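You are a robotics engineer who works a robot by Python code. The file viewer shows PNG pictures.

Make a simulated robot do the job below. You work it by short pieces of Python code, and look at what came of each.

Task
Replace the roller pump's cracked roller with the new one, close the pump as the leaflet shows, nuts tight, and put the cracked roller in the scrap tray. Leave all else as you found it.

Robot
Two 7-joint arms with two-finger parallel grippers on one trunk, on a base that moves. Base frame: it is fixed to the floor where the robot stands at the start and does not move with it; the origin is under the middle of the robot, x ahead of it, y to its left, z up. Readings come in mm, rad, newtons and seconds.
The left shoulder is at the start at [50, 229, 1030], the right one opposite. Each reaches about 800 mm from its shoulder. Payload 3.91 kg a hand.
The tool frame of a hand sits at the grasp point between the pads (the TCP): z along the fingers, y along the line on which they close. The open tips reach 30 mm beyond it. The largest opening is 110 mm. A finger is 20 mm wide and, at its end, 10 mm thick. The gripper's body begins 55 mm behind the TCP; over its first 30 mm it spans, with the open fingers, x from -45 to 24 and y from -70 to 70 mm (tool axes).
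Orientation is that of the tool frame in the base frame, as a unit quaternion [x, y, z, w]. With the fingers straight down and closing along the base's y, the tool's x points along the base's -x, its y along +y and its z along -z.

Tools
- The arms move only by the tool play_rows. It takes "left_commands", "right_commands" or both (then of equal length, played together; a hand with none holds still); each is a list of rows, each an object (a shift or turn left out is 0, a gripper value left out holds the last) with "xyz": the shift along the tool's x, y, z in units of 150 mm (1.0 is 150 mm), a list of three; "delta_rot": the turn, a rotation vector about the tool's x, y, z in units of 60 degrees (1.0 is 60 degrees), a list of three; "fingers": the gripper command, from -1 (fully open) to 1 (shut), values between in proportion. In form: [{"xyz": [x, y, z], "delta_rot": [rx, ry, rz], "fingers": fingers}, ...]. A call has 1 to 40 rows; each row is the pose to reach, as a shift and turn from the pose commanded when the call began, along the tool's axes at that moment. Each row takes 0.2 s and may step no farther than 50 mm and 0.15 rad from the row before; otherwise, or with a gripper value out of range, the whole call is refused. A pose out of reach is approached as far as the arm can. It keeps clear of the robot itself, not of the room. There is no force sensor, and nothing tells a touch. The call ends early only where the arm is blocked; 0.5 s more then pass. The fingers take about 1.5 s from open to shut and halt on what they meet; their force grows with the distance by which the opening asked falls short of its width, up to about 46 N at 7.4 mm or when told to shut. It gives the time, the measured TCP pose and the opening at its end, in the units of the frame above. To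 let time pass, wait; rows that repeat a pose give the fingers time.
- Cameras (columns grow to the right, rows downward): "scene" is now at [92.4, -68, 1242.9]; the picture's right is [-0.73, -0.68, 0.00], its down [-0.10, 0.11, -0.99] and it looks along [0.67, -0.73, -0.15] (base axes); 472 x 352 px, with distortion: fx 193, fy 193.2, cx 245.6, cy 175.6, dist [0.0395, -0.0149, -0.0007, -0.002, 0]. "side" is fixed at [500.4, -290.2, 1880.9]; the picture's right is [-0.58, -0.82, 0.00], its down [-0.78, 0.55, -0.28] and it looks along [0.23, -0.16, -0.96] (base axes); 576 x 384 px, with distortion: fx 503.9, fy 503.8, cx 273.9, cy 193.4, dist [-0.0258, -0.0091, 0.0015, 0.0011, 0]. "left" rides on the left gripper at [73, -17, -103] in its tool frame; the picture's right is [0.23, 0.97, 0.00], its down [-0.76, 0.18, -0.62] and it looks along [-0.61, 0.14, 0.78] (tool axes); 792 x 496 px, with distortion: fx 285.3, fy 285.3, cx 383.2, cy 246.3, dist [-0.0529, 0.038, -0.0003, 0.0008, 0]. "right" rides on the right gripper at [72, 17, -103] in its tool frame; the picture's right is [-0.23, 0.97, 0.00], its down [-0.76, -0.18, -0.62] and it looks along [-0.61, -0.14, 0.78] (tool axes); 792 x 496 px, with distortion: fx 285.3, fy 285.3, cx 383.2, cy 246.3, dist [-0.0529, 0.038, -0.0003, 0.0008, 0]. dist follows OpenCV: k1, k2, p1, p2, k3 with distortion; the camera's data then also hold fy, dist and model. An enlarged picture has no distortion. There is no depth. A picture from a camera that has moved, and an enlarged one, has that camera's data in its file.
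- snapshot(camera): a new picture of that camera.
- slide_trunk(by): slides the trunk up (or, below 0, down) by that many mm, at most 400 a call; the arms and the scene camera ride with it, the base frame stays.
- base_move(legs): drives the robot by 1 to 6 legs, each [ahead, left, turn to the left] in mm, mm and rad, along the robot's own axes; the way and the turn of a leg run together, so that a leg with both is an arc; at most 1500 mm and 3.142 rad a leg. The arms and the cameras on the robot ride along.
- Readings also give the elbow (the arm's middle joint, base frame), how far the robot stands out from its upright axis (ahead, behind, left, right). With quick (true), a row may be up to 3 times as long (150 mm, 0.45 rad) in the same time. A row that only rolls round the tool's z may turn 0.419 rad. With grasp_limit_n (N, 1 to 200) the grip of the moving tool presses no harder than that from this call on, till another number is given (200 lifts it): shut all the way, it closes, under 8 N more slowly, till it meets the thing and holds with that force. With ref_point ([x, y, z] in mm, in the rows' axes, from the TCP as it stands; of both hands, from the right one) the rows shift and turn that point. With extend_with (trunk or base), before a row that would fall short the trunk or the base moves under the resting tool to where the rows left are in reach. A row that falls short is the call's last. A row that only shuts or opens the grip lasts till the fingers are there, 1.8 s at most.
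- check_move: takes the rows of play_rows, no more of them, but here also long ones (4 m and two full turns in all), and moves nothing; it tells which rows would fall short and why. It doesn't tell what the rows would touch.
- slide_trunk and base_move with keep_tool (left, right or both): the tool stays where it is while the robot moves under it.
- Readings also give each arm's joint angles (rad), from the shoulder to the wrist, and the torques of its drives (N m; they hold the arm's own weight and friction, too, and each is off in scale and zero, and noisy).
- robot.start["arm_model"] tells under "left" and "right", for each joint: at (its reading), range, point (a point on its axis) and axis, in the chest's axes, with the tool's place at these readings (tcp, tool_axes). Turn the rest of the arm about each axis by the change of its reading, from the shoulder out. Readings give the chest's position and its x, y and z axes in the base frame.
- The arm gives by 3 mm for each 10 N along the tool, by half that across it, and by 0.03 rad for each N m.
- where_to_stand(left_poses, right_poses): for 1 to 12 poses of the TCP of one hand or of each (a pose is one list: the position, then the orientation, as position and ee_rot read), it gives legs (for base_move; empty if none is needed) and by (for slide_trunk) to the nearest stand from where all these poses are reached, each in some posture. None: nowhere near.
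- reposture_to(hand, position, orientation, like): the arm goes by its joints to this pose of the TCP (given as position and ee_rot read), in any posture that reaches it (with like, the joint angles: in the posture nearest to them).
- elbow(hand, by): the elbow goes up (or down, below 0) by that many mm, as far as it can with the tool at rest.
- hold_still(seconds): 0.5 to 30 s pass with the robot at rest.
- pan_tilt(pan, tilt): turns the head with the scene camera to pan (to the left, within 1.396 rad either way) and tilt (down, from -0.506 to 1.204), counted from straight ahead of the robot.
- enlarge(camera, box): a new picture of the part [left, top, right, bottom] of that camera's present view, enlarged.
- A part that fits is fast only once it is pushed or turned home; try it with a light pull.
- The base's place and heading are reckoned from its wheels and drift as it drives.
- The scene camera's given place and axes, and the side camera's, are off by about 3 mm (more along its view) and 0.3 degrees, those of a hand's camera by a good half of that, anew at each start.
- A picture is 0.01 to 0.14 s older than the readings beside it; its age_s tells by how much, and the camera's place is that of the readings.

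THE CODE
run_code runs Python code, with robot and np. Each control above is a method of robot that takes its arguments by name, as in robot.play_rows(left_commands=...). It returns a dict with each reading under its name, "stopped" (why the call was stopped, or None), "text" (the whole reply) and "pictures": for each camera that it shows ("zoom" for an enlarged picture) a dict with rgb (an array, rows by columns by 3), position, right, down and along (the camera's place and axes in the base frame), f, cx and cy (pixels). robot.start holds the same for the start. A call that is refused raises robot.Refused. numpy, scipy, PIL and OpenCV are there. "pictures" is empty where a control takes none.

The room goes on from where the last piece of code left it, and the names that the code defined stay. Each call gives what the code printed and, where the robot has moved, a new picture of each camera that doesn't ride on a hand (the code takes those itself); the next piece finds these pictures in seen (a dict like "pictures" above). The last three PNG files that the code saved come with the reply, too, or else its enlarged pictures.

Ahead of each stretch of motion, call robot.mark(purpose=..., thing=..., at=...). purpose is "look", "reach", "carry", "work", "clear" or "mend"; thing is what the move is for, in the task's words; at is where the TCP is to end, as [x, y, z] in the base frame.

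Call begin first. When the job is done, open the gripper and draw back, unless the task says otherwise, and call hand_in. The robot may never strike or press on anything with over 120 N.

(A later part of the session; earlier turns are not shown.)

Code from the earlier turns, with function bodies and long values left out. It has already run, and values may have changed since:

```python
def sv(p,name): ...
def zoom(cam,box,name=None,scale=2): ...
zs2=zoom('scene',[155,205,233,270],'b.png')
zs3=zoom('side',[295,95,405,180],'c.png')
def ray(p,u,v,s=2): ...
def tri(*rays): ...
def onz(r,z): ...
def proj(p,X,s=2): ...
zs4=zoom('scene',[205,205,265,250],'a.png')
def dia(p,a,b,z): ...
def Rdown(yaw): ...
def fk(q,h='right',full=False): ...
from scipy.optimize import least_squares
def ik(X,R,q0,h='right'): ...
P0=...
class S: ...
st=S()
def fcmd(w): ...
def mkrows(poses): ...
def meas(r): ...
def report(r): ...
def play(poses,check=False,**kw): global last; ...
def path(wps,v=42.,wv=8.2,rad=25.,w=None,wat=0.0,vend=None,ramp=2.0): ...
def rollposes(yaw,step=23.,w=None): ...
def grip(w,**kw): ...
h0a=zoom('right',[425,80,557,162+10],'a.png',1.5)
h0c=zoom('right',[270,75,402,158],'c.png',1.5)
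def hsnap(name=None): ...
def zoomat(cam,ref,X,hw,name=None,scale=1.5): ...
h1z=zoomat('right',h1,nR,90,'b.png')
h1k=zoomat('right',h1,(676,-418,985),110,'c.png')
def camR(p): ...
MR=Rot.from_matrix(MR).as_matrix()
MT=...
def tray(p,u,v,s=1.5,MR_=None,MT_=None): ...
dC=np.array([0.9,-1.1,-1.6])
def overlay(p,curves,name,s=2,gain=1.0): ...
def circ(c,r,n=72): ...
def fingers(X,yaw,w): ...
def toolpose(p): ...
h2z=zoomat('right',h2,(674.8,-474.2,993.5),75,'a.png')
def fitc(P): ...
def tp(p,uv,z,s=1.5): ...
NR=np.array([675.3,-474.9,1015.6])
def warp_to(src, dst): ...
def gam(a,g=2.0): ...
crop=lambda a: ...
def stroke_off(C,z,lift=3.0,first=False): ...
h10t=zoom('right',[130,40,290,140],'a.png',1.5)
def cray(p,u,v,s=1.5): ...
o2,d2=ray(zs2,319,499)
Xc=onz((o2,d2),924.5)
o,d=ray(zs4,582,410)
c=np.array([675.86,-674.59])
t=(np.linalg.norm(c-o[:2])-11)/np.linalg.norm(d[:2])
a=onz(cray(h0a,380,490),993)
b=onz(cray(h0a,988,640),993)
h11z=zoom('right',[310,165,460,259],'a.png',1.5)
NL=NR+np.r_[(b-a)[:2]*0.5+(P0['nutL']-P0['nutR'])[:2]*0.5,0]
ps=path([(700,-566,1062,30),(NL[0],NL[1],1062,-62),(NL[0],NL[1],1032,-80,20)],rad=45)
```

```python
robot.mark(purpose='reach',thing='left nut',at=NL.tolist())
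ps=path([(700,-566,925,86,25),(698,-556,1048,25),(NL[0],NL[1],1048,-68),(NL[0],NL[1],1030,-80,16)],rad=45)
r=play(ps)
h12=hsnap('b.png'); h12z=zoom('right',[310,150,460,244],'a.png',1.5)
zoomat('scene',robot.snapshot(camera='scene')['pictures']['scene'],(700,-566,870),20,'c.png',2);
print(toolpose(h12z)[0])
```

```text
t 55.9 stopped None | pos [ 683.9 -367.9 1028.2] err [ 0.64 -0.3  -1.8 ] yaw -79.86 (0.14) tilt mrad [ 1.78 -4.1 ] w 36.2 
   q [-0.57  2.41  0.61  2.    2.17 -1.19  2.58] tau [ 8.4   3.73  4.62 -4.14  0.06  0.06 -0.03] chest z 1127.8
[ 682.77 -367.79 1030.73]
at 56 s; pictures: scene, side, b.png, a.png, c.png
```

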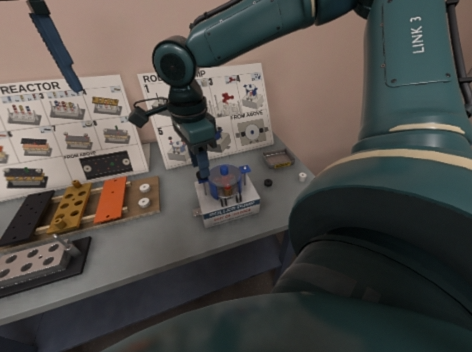

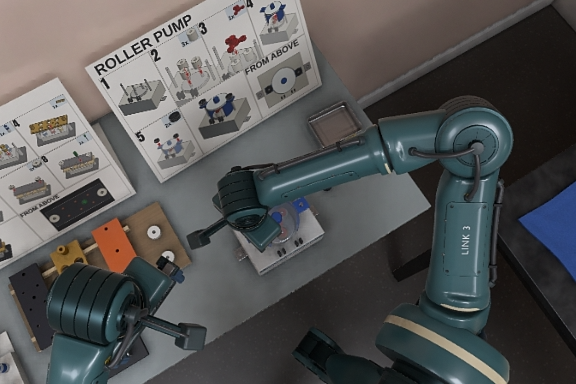

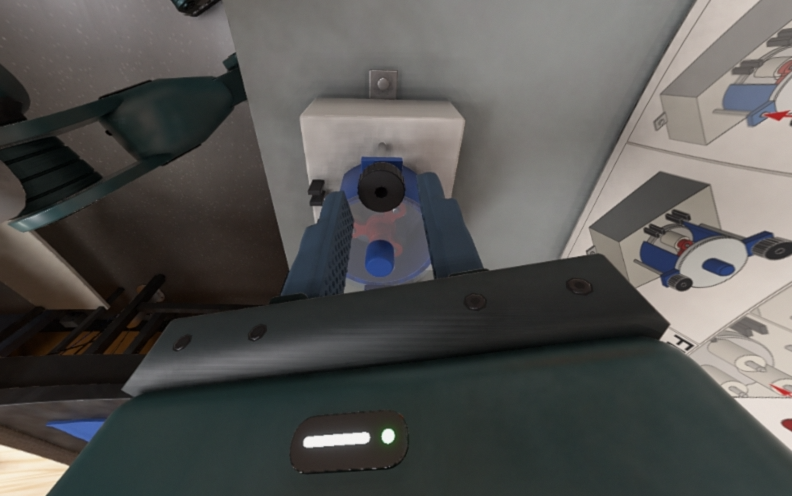

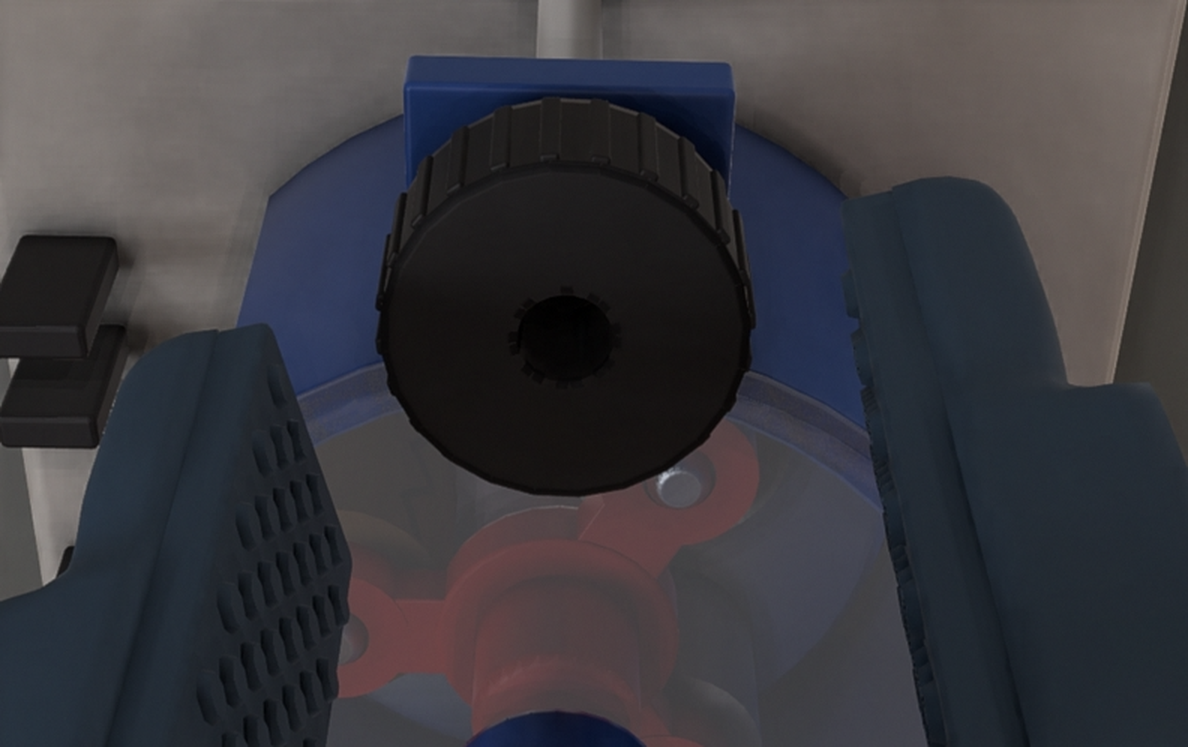

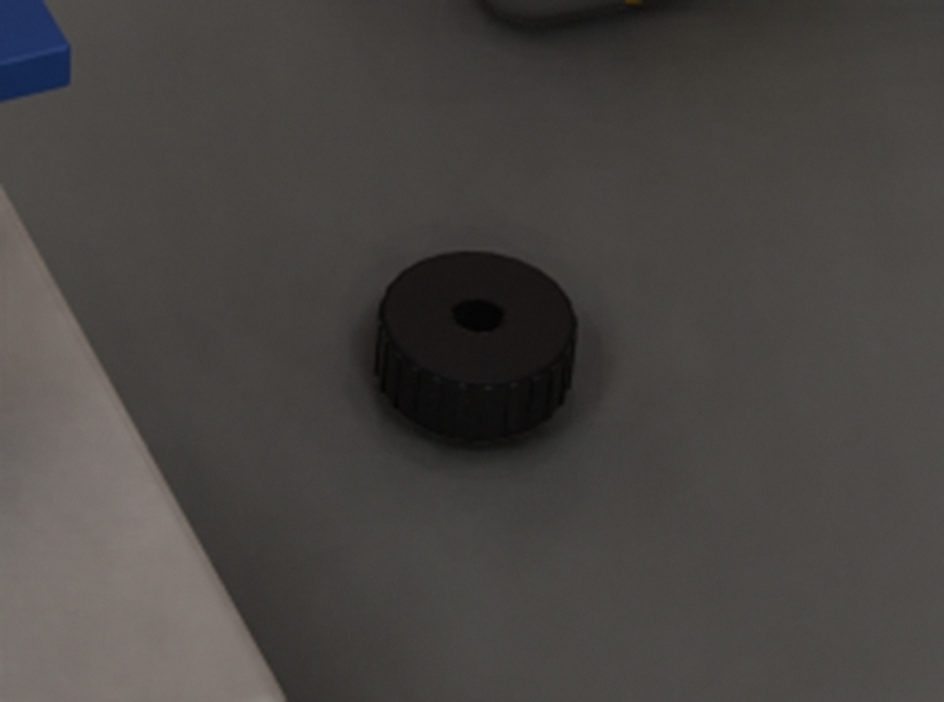

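```python
from scipy.ndimage import map_coordinates, gaussian_filter
def tcam(p):
    q=dict(p); q['position']=MT+dC; q['right'],q['down'],q['along']=MR.T; return q
def edgefit(p,c,z,r,arcs,span=1.2,sign=0,name=None,chan=None,iters=2,fixr=None):
    """circle on plane z (frame of p) ; arcs: list of (a0,a1) deg; sign +1: brighter outside"""
    img=p['rgb'].astype(float); g=np.sqrt(img.mean(2)+3) if chan is None else chan(img)
    g=gaussian_filter(g,0.8); c=np.array(c[:2],float)
    for it in range(iters):
        P=[]
        for a0,a1 in arcs:
            for a in np.radians(np.arange(a0,a1,3.)):
                rr=r+np.linspace(-span,span,61); e=np.array([np.cos(a),np.sin(a)])
                uv=np.array([proj(p,np.r_[c+x*e,z],1) for x in rr[[0,-1]]]); uv=uv[0]+(uv[1]-uv[0])*np.linspace(0,1,61)[:,None]
                pr=map_coordinates(g,[uv[:,1],uv[:,0]],order=3,mode='nearest'); d=np.gradient(pr)
                d=np.abs(d) if sign==0 else d*sign
                k=np.argmax(d)
                if 1<k<59: P.append(c+rr[k]*e)
        P=np.array(P)
        f=(lambda x: np.linalg.norm(P-x[:2],axis=1)-(x[2] if fixr is None else fixr))
        s=least_squares(f,np.r_[c,r],loss='cauchy',f_scale=0.08); c=s.x[:2]; r=s.x[2] if fixr is None else fixr; span=max(span*0.6,0.5)
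    if name: overlay(p,[(circ(np.r_[c,z],r),'lime')],name,1.5,1.6)
    return c,2*r,float(np.median(np.abs(s.fun))),len(P)
for nm,p,z in (('h2z',h2z,21),('h1z',h1z,50.5),('h11z',h11z,22.5),('h12z',h12z,35.4)):
    c0=tp(p,{'h2z':(620,369),'h1z':(644,372),'h11z':(586,320),'h12z':(565,337)}[nm],z)
    print(nm,z,'hole',c0,edgefit(tcam(p),c0,z,13,[(95,290)],sign=1,name='a.png'))
```

```text
h2z 21 hole [-0.53  0.72 21.  ] (array([-0.53,  0.61]), np.float64(25.76931388435576), 0.04707933448325008, 65)
h1z 50.5 hole [-1.65  3.26 50.5 ] (array([-1.48,  3.32]), np.float64(26.045118362787175), 0.051561328726110744, 65)
h11z 22.5 hole [ 0.57  0.33 22.5 ] (array([0.55, 0.2 ]), np.float64(25.90795954982882), 0.028529907574776914, 65)
h12z 35.4 hole [ 1.5  -0.96 35.4 ] (array([ 1.52, -0.98]), np.float64(25.778519865968), 0.04623291244438121, 65)
at 56 s; pictures: a.png
```

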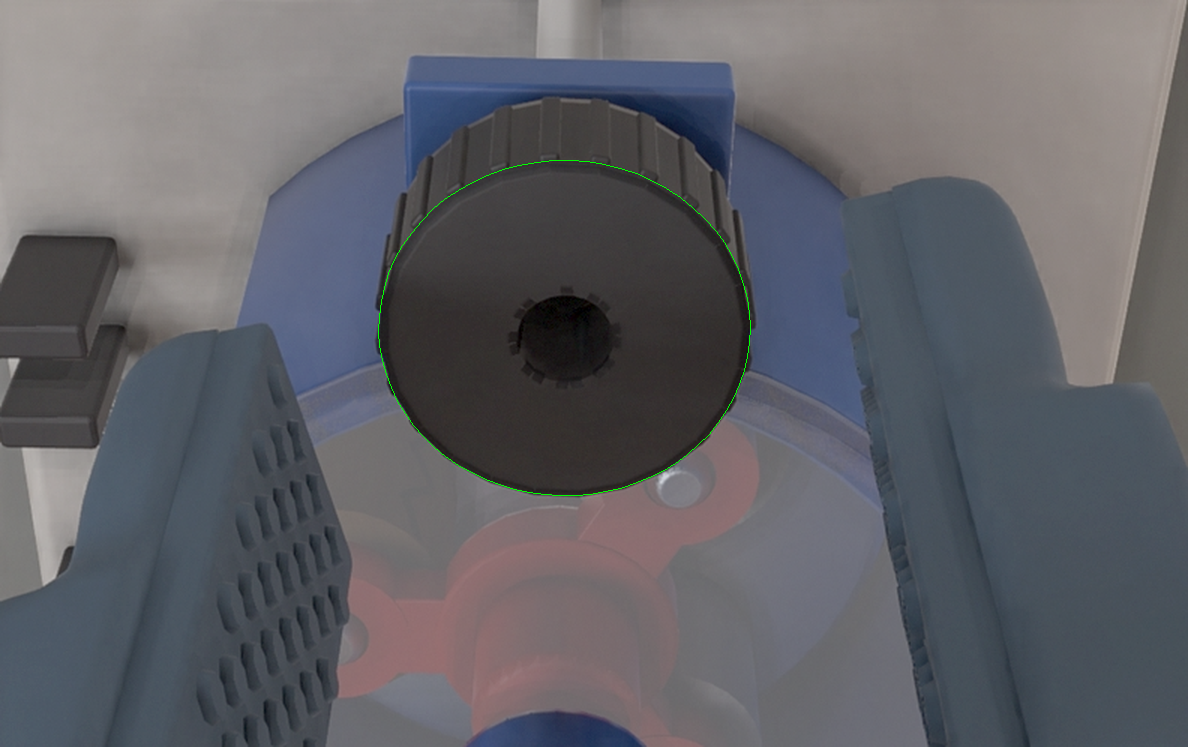

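```python
NL=np.array([682.2,-366.7,1015.6])
r=play(path([(*NL,-88)],v=8,ramp=1)+[(NL,-88,0)])
h13z=zoom('right',[310,165,460,259],'a.png',1.5)
robot.mark(purpose='work',thing='left nut',at=NL.tolist())
yy=[-82,-70,-50]+list(np.linspace(-50,225,13)[1:])
r=play([(NL+[0,0,0.9*(y+88)/313],y,None) for y in yy]); turnsL=313
h14z=zoom('right',[310,165,460,259],'b.png',1.5); zs16=zoom('scene',[180,160,226,195],'c.png')
```

```text
t 57.4 stopped None | pos [ 682.6 -366.7 1015. ] err [ 0.4  0.  -0.6] yaw -88.06 (-0.06) tilt mrad [0. 0.] w 23.5 
   q [-0.58  2.42  0.59  2.02  2.15 -1.15  2.73] tau [ 8.44  4.33  4.83 -3.93  0.13  0.26  0.05] chest z 1127.0
t 60.9 stopped None | pos [ 682.8 -368.  1017.2] err [ 0.6 -1.3  0.7] yaw 224.92 (-0.08) tilt mrad [ 0.76 -1.85] w 23.7 
   q [-0.89  2.22  1.01  2.02  1.93 -1.42 -2.6 ] tau [ 8.42  3.83  6.07 -3.11  0.01  0.48 -0.08] chest z 1126.7
at 61 s; pictures: scene, side, a.png, b.png, c.png
```

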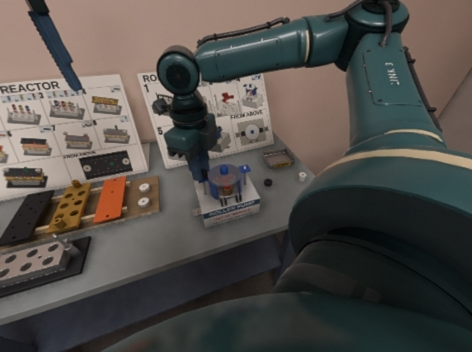

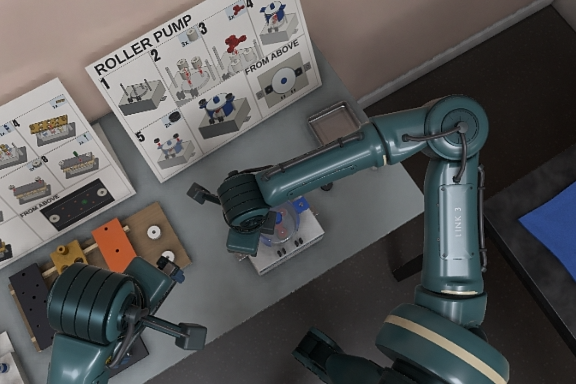

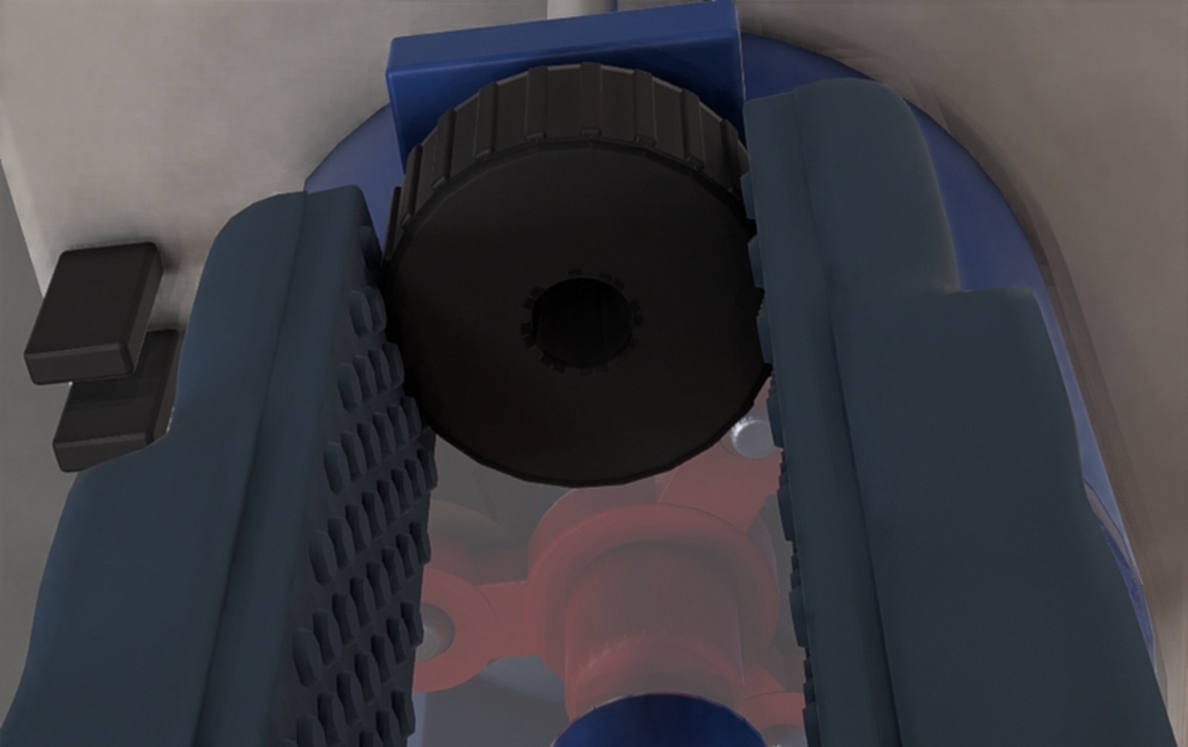

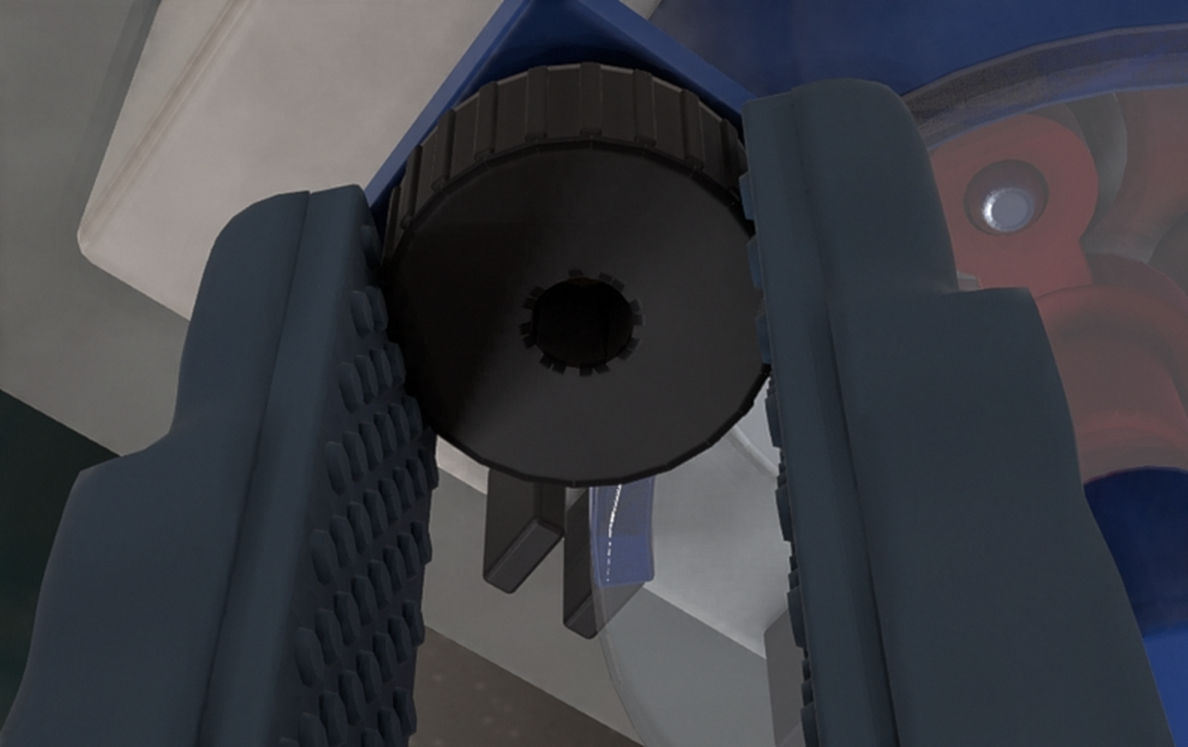

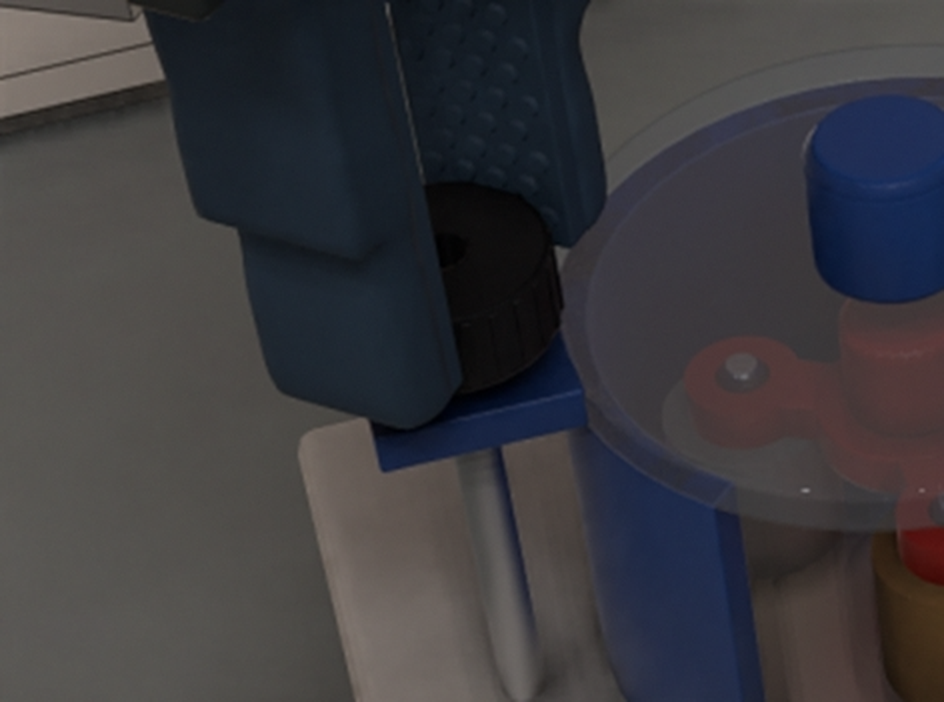

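```python
Y0,Y1=-96.,238.
for k in range(3):
    r=play(stroke_off(NL,1016.4+0.93*k,lift=1.0 if k<2 else 3.5)); turnsL+=334
    if r['stopped']: break
h15z=zoom('right',[310,165,460,259],'b.png',1.5); zs17=zoom('scene',[180,160,226,195],'c.png')
```

```text
t 68.1 stopped None | pos [ 683.5 -367.4 1017.6] err [ 1.3 -0.7  0.2] yaw 237.90 (-0.10) tilt mrad [1.75 0.97] w 24.2 
   q [-0.91  2.21  1.03  2.02  1.92 -1.43 -2.81] tau [ 8.37  3.21  5.76 -3.21  0.08  0.11 -0.04] chest z 1129.1
t 75.4 stopped None | pos [ 683.4 -366.6 1018.3] err [ 1.2   0.1  -0.03] yaw 237.80 (-0.20) tilt mrad [-1.75 -0.97] w 23.8 
   q [-0.91  2.21  1.03  2.01  1.93 -1.44 -2.82] tau [ 9.24  4.21  6.7  -3.53 -0.29  0.65 -0.05] chest z 1127.8
t 82.9 stopped None | pos [ 683.5 -366.  1019.1] err [ 1.3   0.7  -2.66] yaw 238.15 (0.15) tilt mrad [-0.78 -2.72] w 24.8 
   q [-0.92  2.21  1.05  2.02  1.92 -1.44 -2.82] tau [11.31  3.7   8.06 -4.13 -0.17 -0.18 -0.08] chest z 1127.8
at 83 s; pictures: scene, side, b.png, c.png
```

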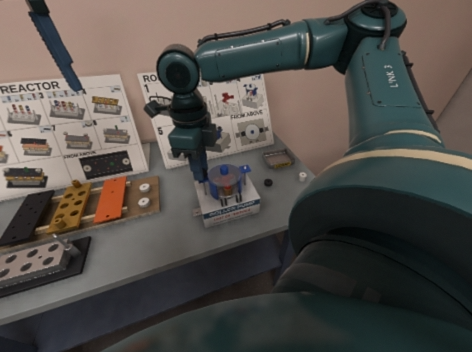

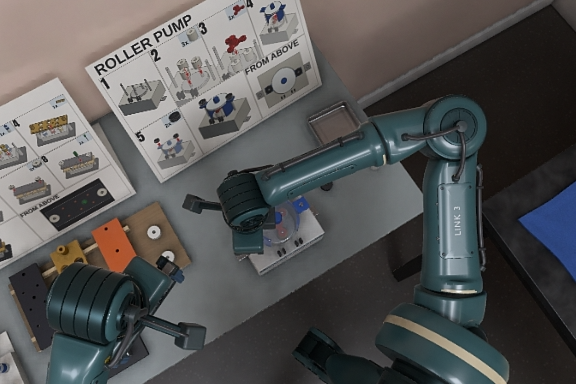

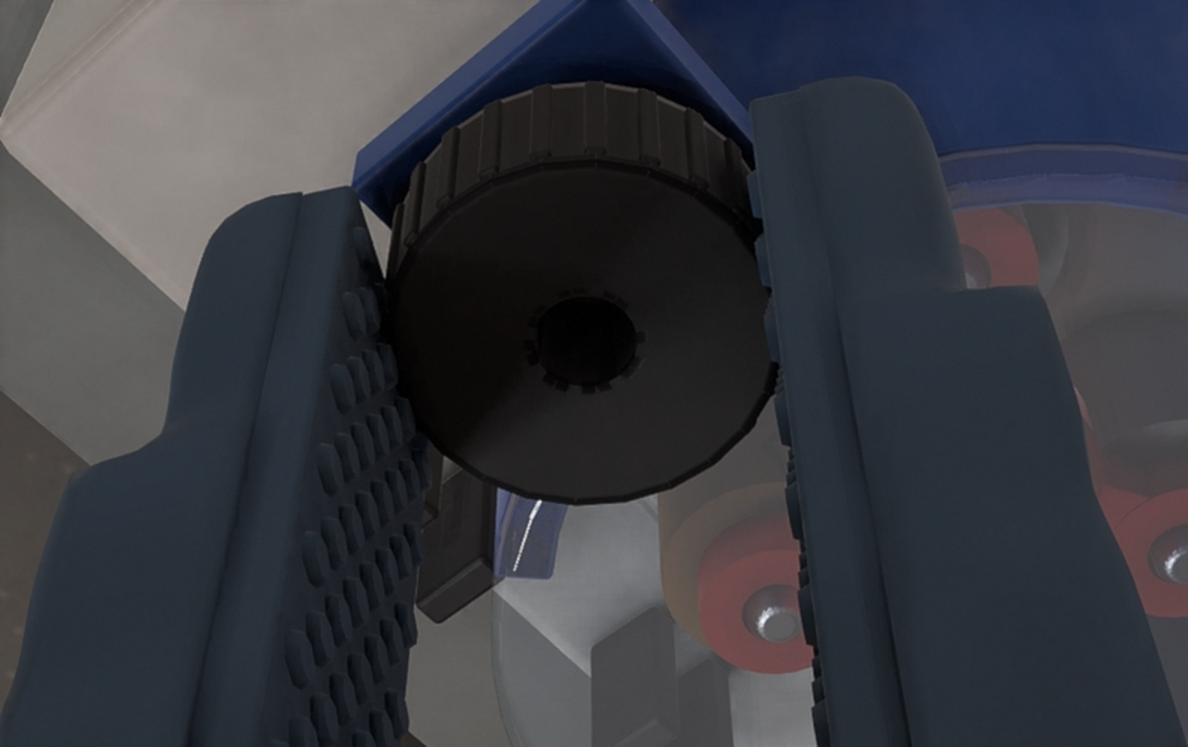

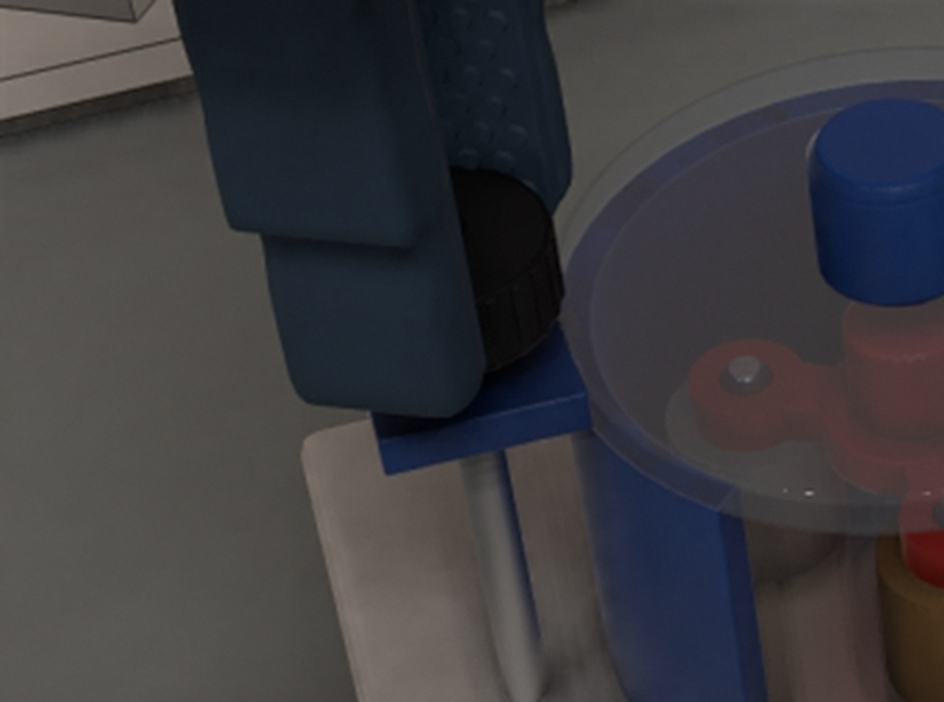

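```python
NL=np.array([682.8,-366.8,1015.6])
r=play(stroke_off(NL,1019.3,lift=3.5)); turnsL+=334
h16z=zoom('right',[310,165,460,259],'b.png',1.5); zs18=zoom('scene',[180,160,226,195],'c.png')
```

```text
t 90.2 stopped None | pos [ 683.1 -366.6 1021.4] err [ 0.3  0.2 -1.4] yaw 238.00 (-0.00) tilt mrad [-2.72  0.78] w 24.1 
   q [-0.91  2.21  1.05  2.01  1.93 -1.45 -2.82] tau [ 8.36  4.    5.6  -3.19  0.16 -0.02 -0.03] chest z 1128.5
at 90 s; pictures: scene, side, b.png, c.png
```

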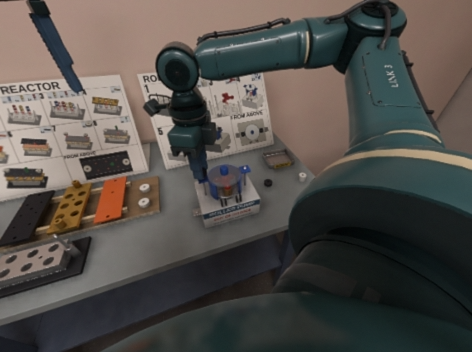

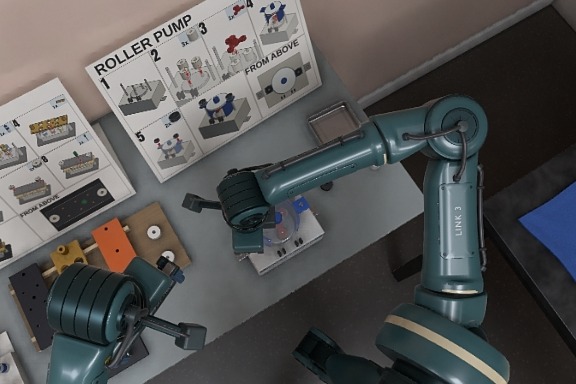

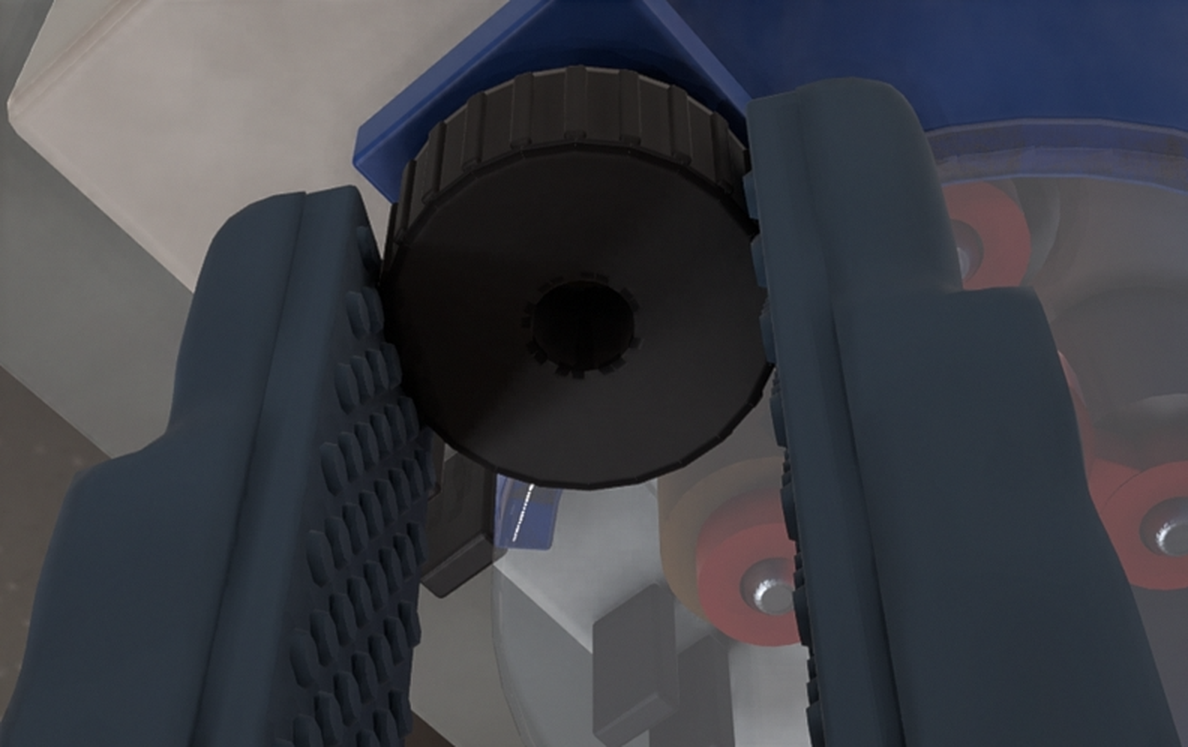

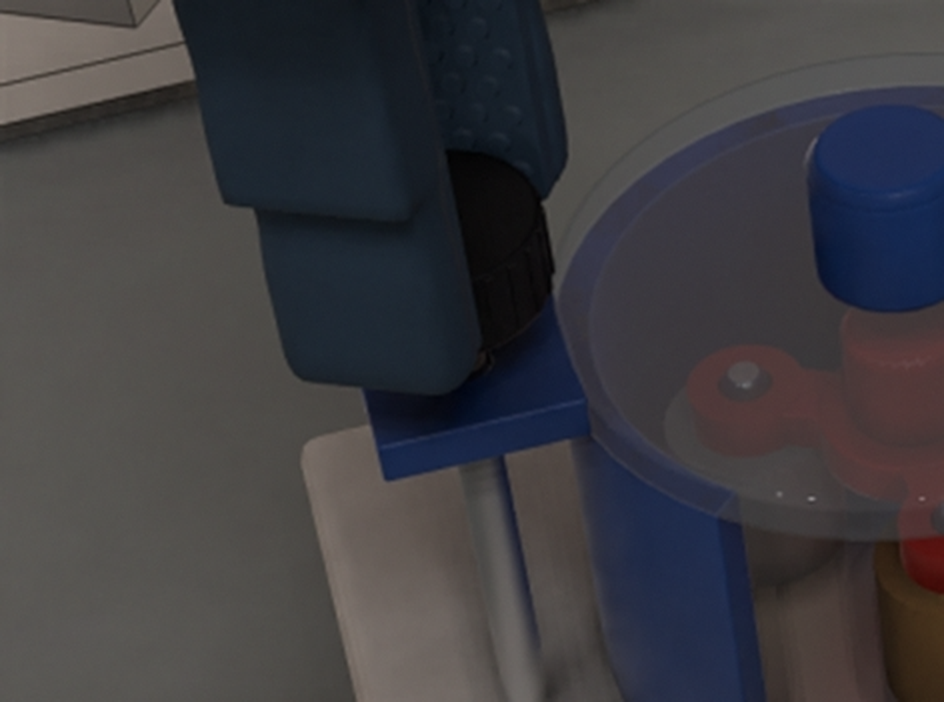

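```python
TL=np.array([645.,-566.,897.6])
robot.mark(purpose='carry',thing='left nut',at=TL.tolist())
ps=path([(NL[0],NL[1],1052,222,16),(645,-566,1048,150),(645,-566,912,97),(645,-566,TL[2],92,7)],rad=30)
print(len(ps)); r=play(ps)
h17z=zoom('right',[310,165,460,259],'a.png',1.5)
if not r['stopped']:
    robot.mark(purpose='clear',thing='left nut',at=[645,-566,930])
    r=grip(36)
    h18z=zoom('right',[310,165,460,259],'b.png',1.5)
zs19=zoom('scene',[186,158,266,218],'c.png')
```

```text
21
t 94.5 stopped None | pos [ 647.2 -566.2  897.4] err [ 2.2 -0.2 -0.2] yaw 91.95 (-0.05) tilt mrad [-2.78 -2.88] w 24.1 
   q [-0.72  1.33  0.67  2.23  1.39 -1.63 -0.72] tau [ 2.13  7.28  5.04  0.67  0.1  -0.15 -0.07] chest z 1131.4
t 95.1 stopped None | pos [ 647.  -566.3  897.2] err [ 2.  -0.3 -0.4] yaw 91.94 (-0.06) tilt mrad [-4.22 -1.49] w 36.1 
   q [-0.72  1.33  0.67  2.23  1.39 -1.63 -0.72] tau [ 2.78  8.    5.19  0.41  0.16 -0.04 -0.02] chest z 1131.3
at 95 s; pictures: scene, side, a.png, b.png, c.png
```

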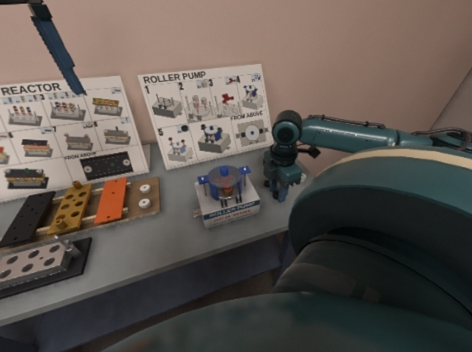

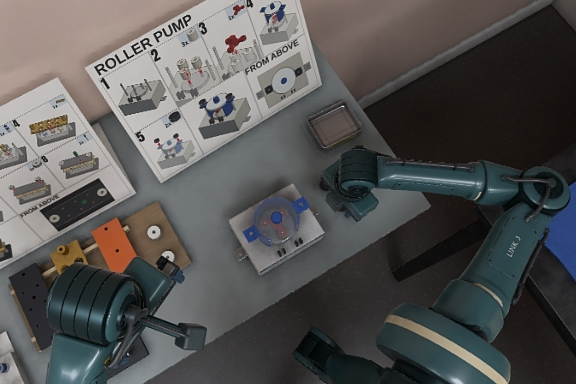

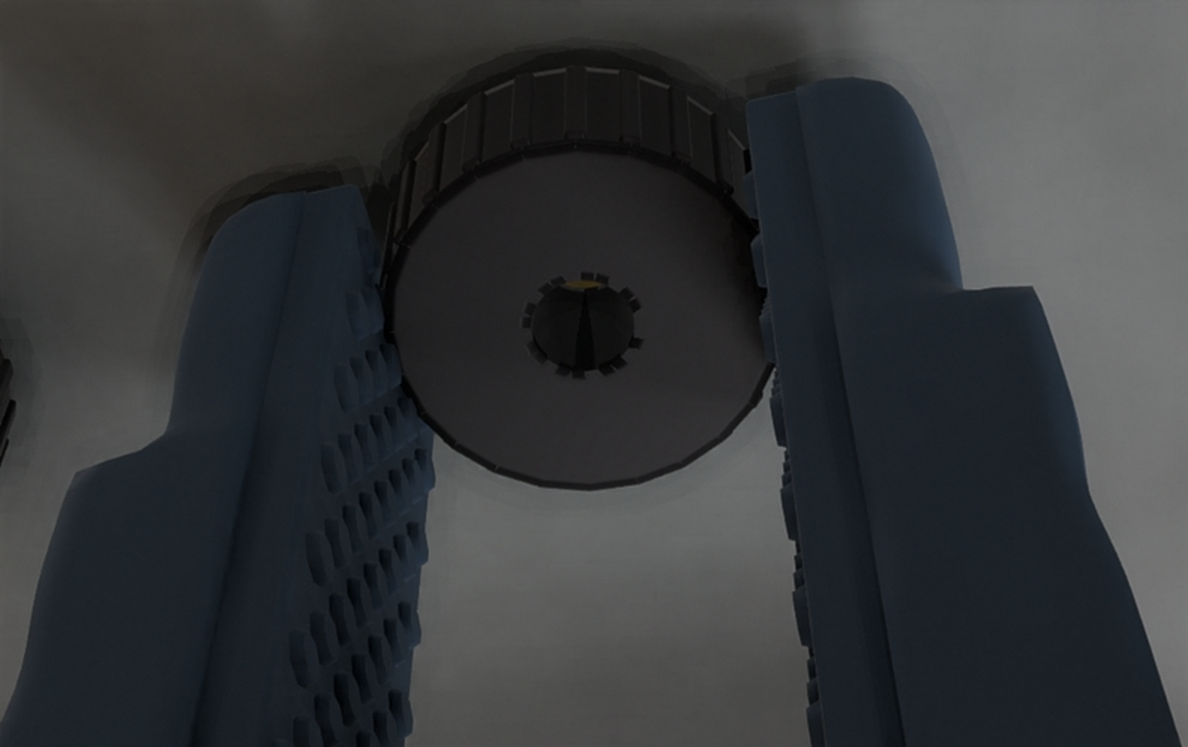

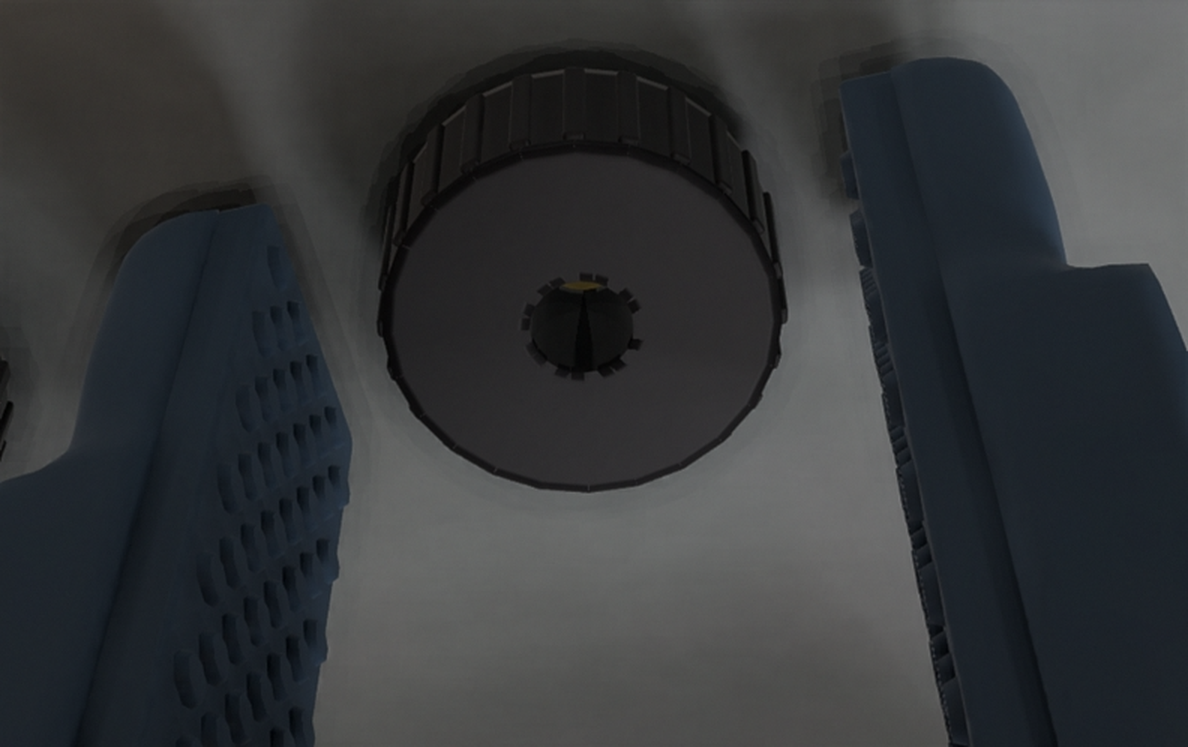

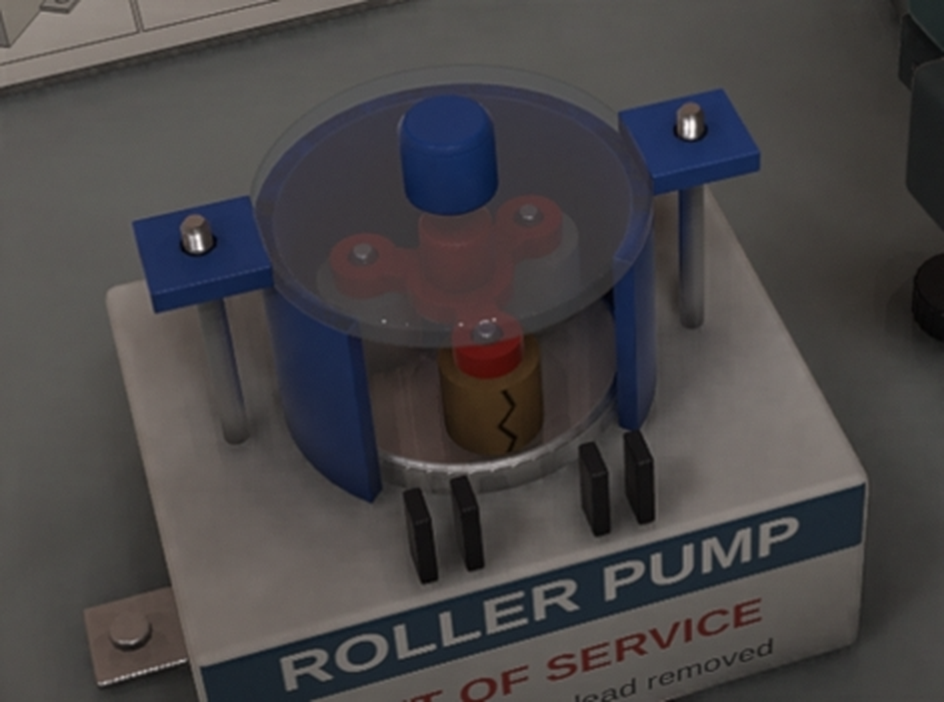

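```python
PC=np.r_[(NR[:2]+NL[:2])/2]; PY=-4.0
robot.mark(purpose='reach',thing='pump cover',at=[PC[0],PC[1],1016])
ps=path([(645,-566,925,88,25),(648,-556,1050,40),(PC[0],PC[1],1050,-1),(PC[0],PC[1],1033,PY,16)],rad=45,w=32)
print(len(ps)); r=play(ps)
h19=hsnap('b.png'); h19z=zoom('right',[310,150,460,244],'a.png',1.5); h19w=zoom('right',[240,90,540,278],'c.png',1.5)
print(toolpose(h19z)[0])
```

```text
15
t 98.6 stopped None | pos [ 681.3 -421.5 1031.9] err [ 2.25 -0.65 -1.1 ] yaw -4.24 (-0.24) tilt mrad [-0.15 -4.  ] w 32.1 
   q [-0.72  2.06  0.9   2.07  1.94 -1.5   1.3 ] tau [ 7.44  5.46  5.43 -3.01  0.1  -0.04 -0.05] chest z 1128.3
[ 680.12 -422.51 1034.19]
at 99 s; pictures: scene, side, b.png, a.png, c.png
```

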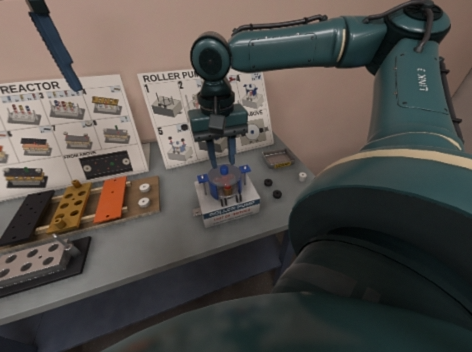

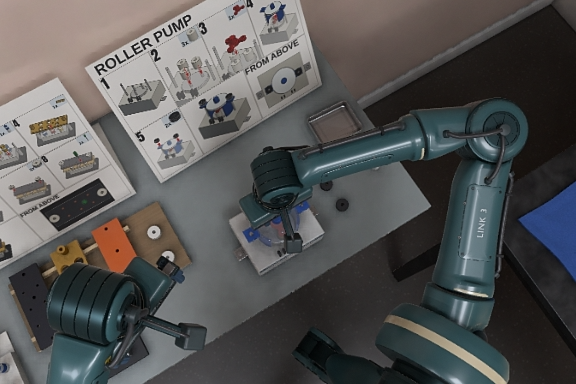

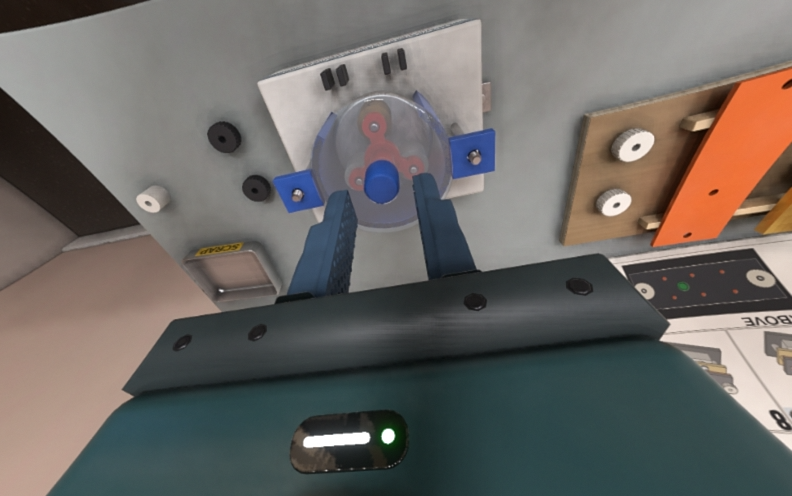

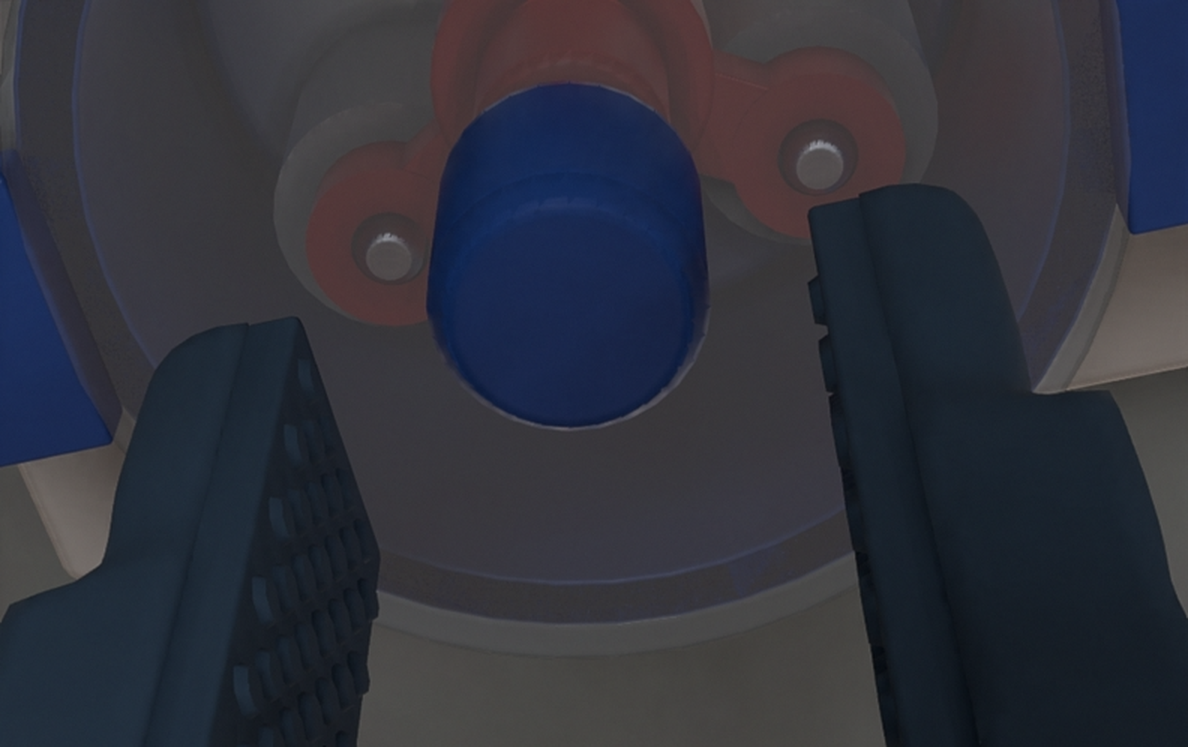

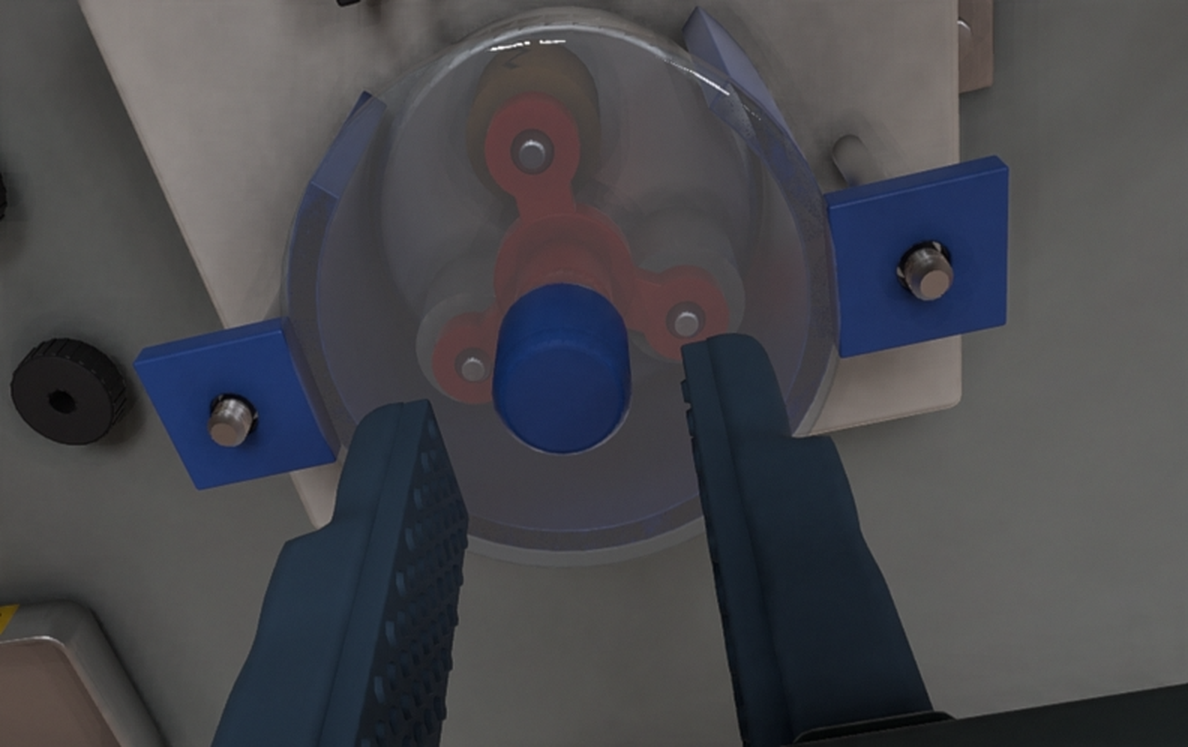

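```python
for z in (46,47,48,49,50):
    a,b=tp(h19w,(225,430),z),tp(h19w,(935,286),z); print(z,(a+b)/2,np.linalg.norm(a-b),np.degrees(np.arctan2((b-a)[0],(b-a)[1])))
for z in (74,76,78):
    Pn=np.array([tp(h19w,uv,z) for uv in [(533,157),(473,369),(686,324)]]); print(z,fitc(Pn),Pn[0])
for z in (34,35,36): print(z,tp(h19z,(568,318),z))
zs20=zoom('side',[232,185,328,269],'a.png')
```

```text
46 [ 3.58  0.08 46.  ] 106.25854047073956 -0.7688062898400416
47 [ 3.12 -0.03 47.  ] 106.96280582858031 -0.7688062898400432
48 [ 2.66 -0.14 48.  ] 107.66707118642108 -0.7688062898400445
49 [ 2.2  -0.25 49.  ] 108.37133654426181 -0.7688062898400461
50 [ 1.74 -0.36 50.  ] 109.07560190210258 -0.76880628984004
74 (array([ 3.34, -0.09]), np.float64(43.08596915317401), np.float64(3.552713678800501e-15)) [24.88 -0.01 74.  ]
76 (array([ 2.56, -0.28]), np.float64(43.56770346537922), np.float64(5.446206940275961e-14)) [24.34 -0.2  76.  ]
78 (array([ 1.78, -0.47]), np.float64(44.04943777758455), np.float64(2.929642751054232e-14)) [23.81 -0.38 78.  ]
34 [ 3.57 -0.25 34.  ]
35 [ 3.07 -0.38 35.  ]
36 [ 2.57 -0.5  36.  ]
at 99 s; pictures: a.png
```

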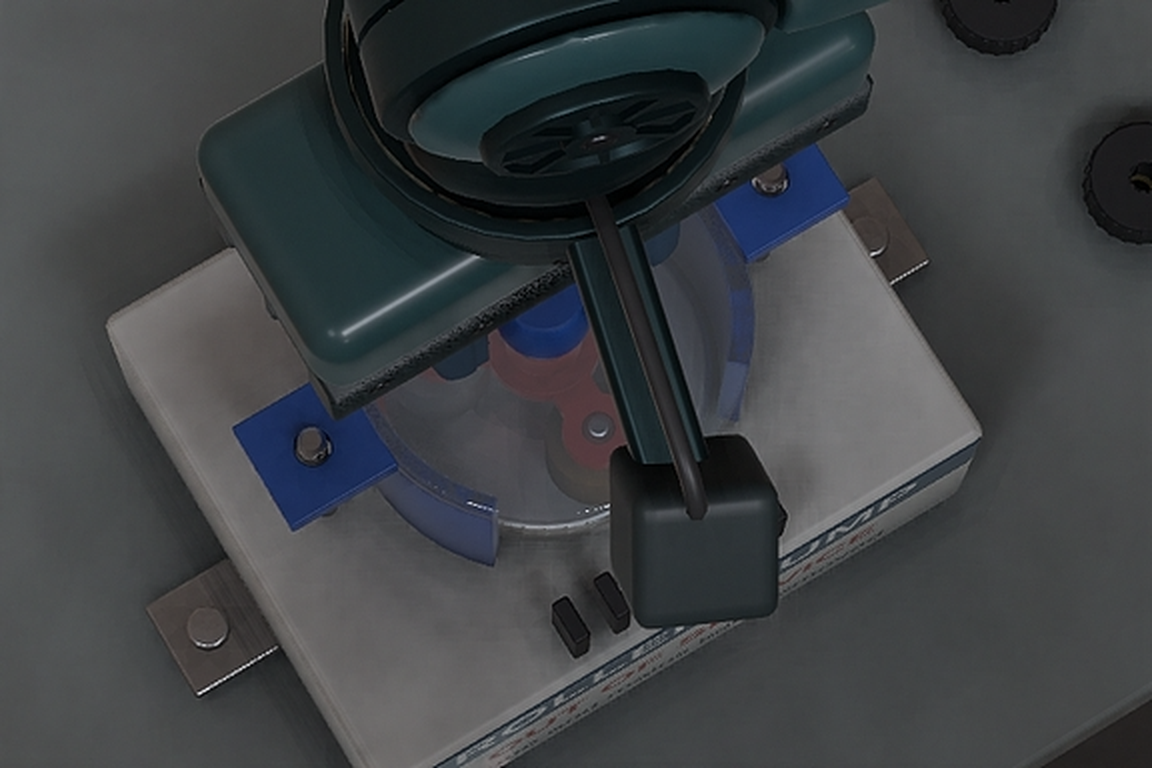

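```python
def t2b(d): return Rdown(st.yaw).apply(np.array(d,float))
CG=st.X+t2b([2.2,-0.3,17.3]); print(CG)
robot.mark(purpose='reach',thing='pump cover',at=CG.tolist())
r=play(path([(*CG,PY)],v=8,ramp=1)+[(CG,PY,0)])
h20z=zoom('right',[310,165,460,259],'a.png',1.5); h20w=zoom('right',[240,100,540,288],'b.png',1.5)
```

```text
[ 676.83 -421.   1015.7 ]
t 100.1 stopped None | pos [ 677.3 -421.4 1016.4] err [ 0.47 -0.4   0.7 ] yaw -4.13 (-0.13) tilt mrad [-0.07 -2.  ] w 18.9 
   q [-0.74  2.05  0.87  2.1   1.91 -1.46  1.31] tau [ 7.35  5.75  5.49 -2.71  0.14  0.   -0.01] chest z 1128.3
at 100 s; pictures: scene, side, a.png, b.png
```

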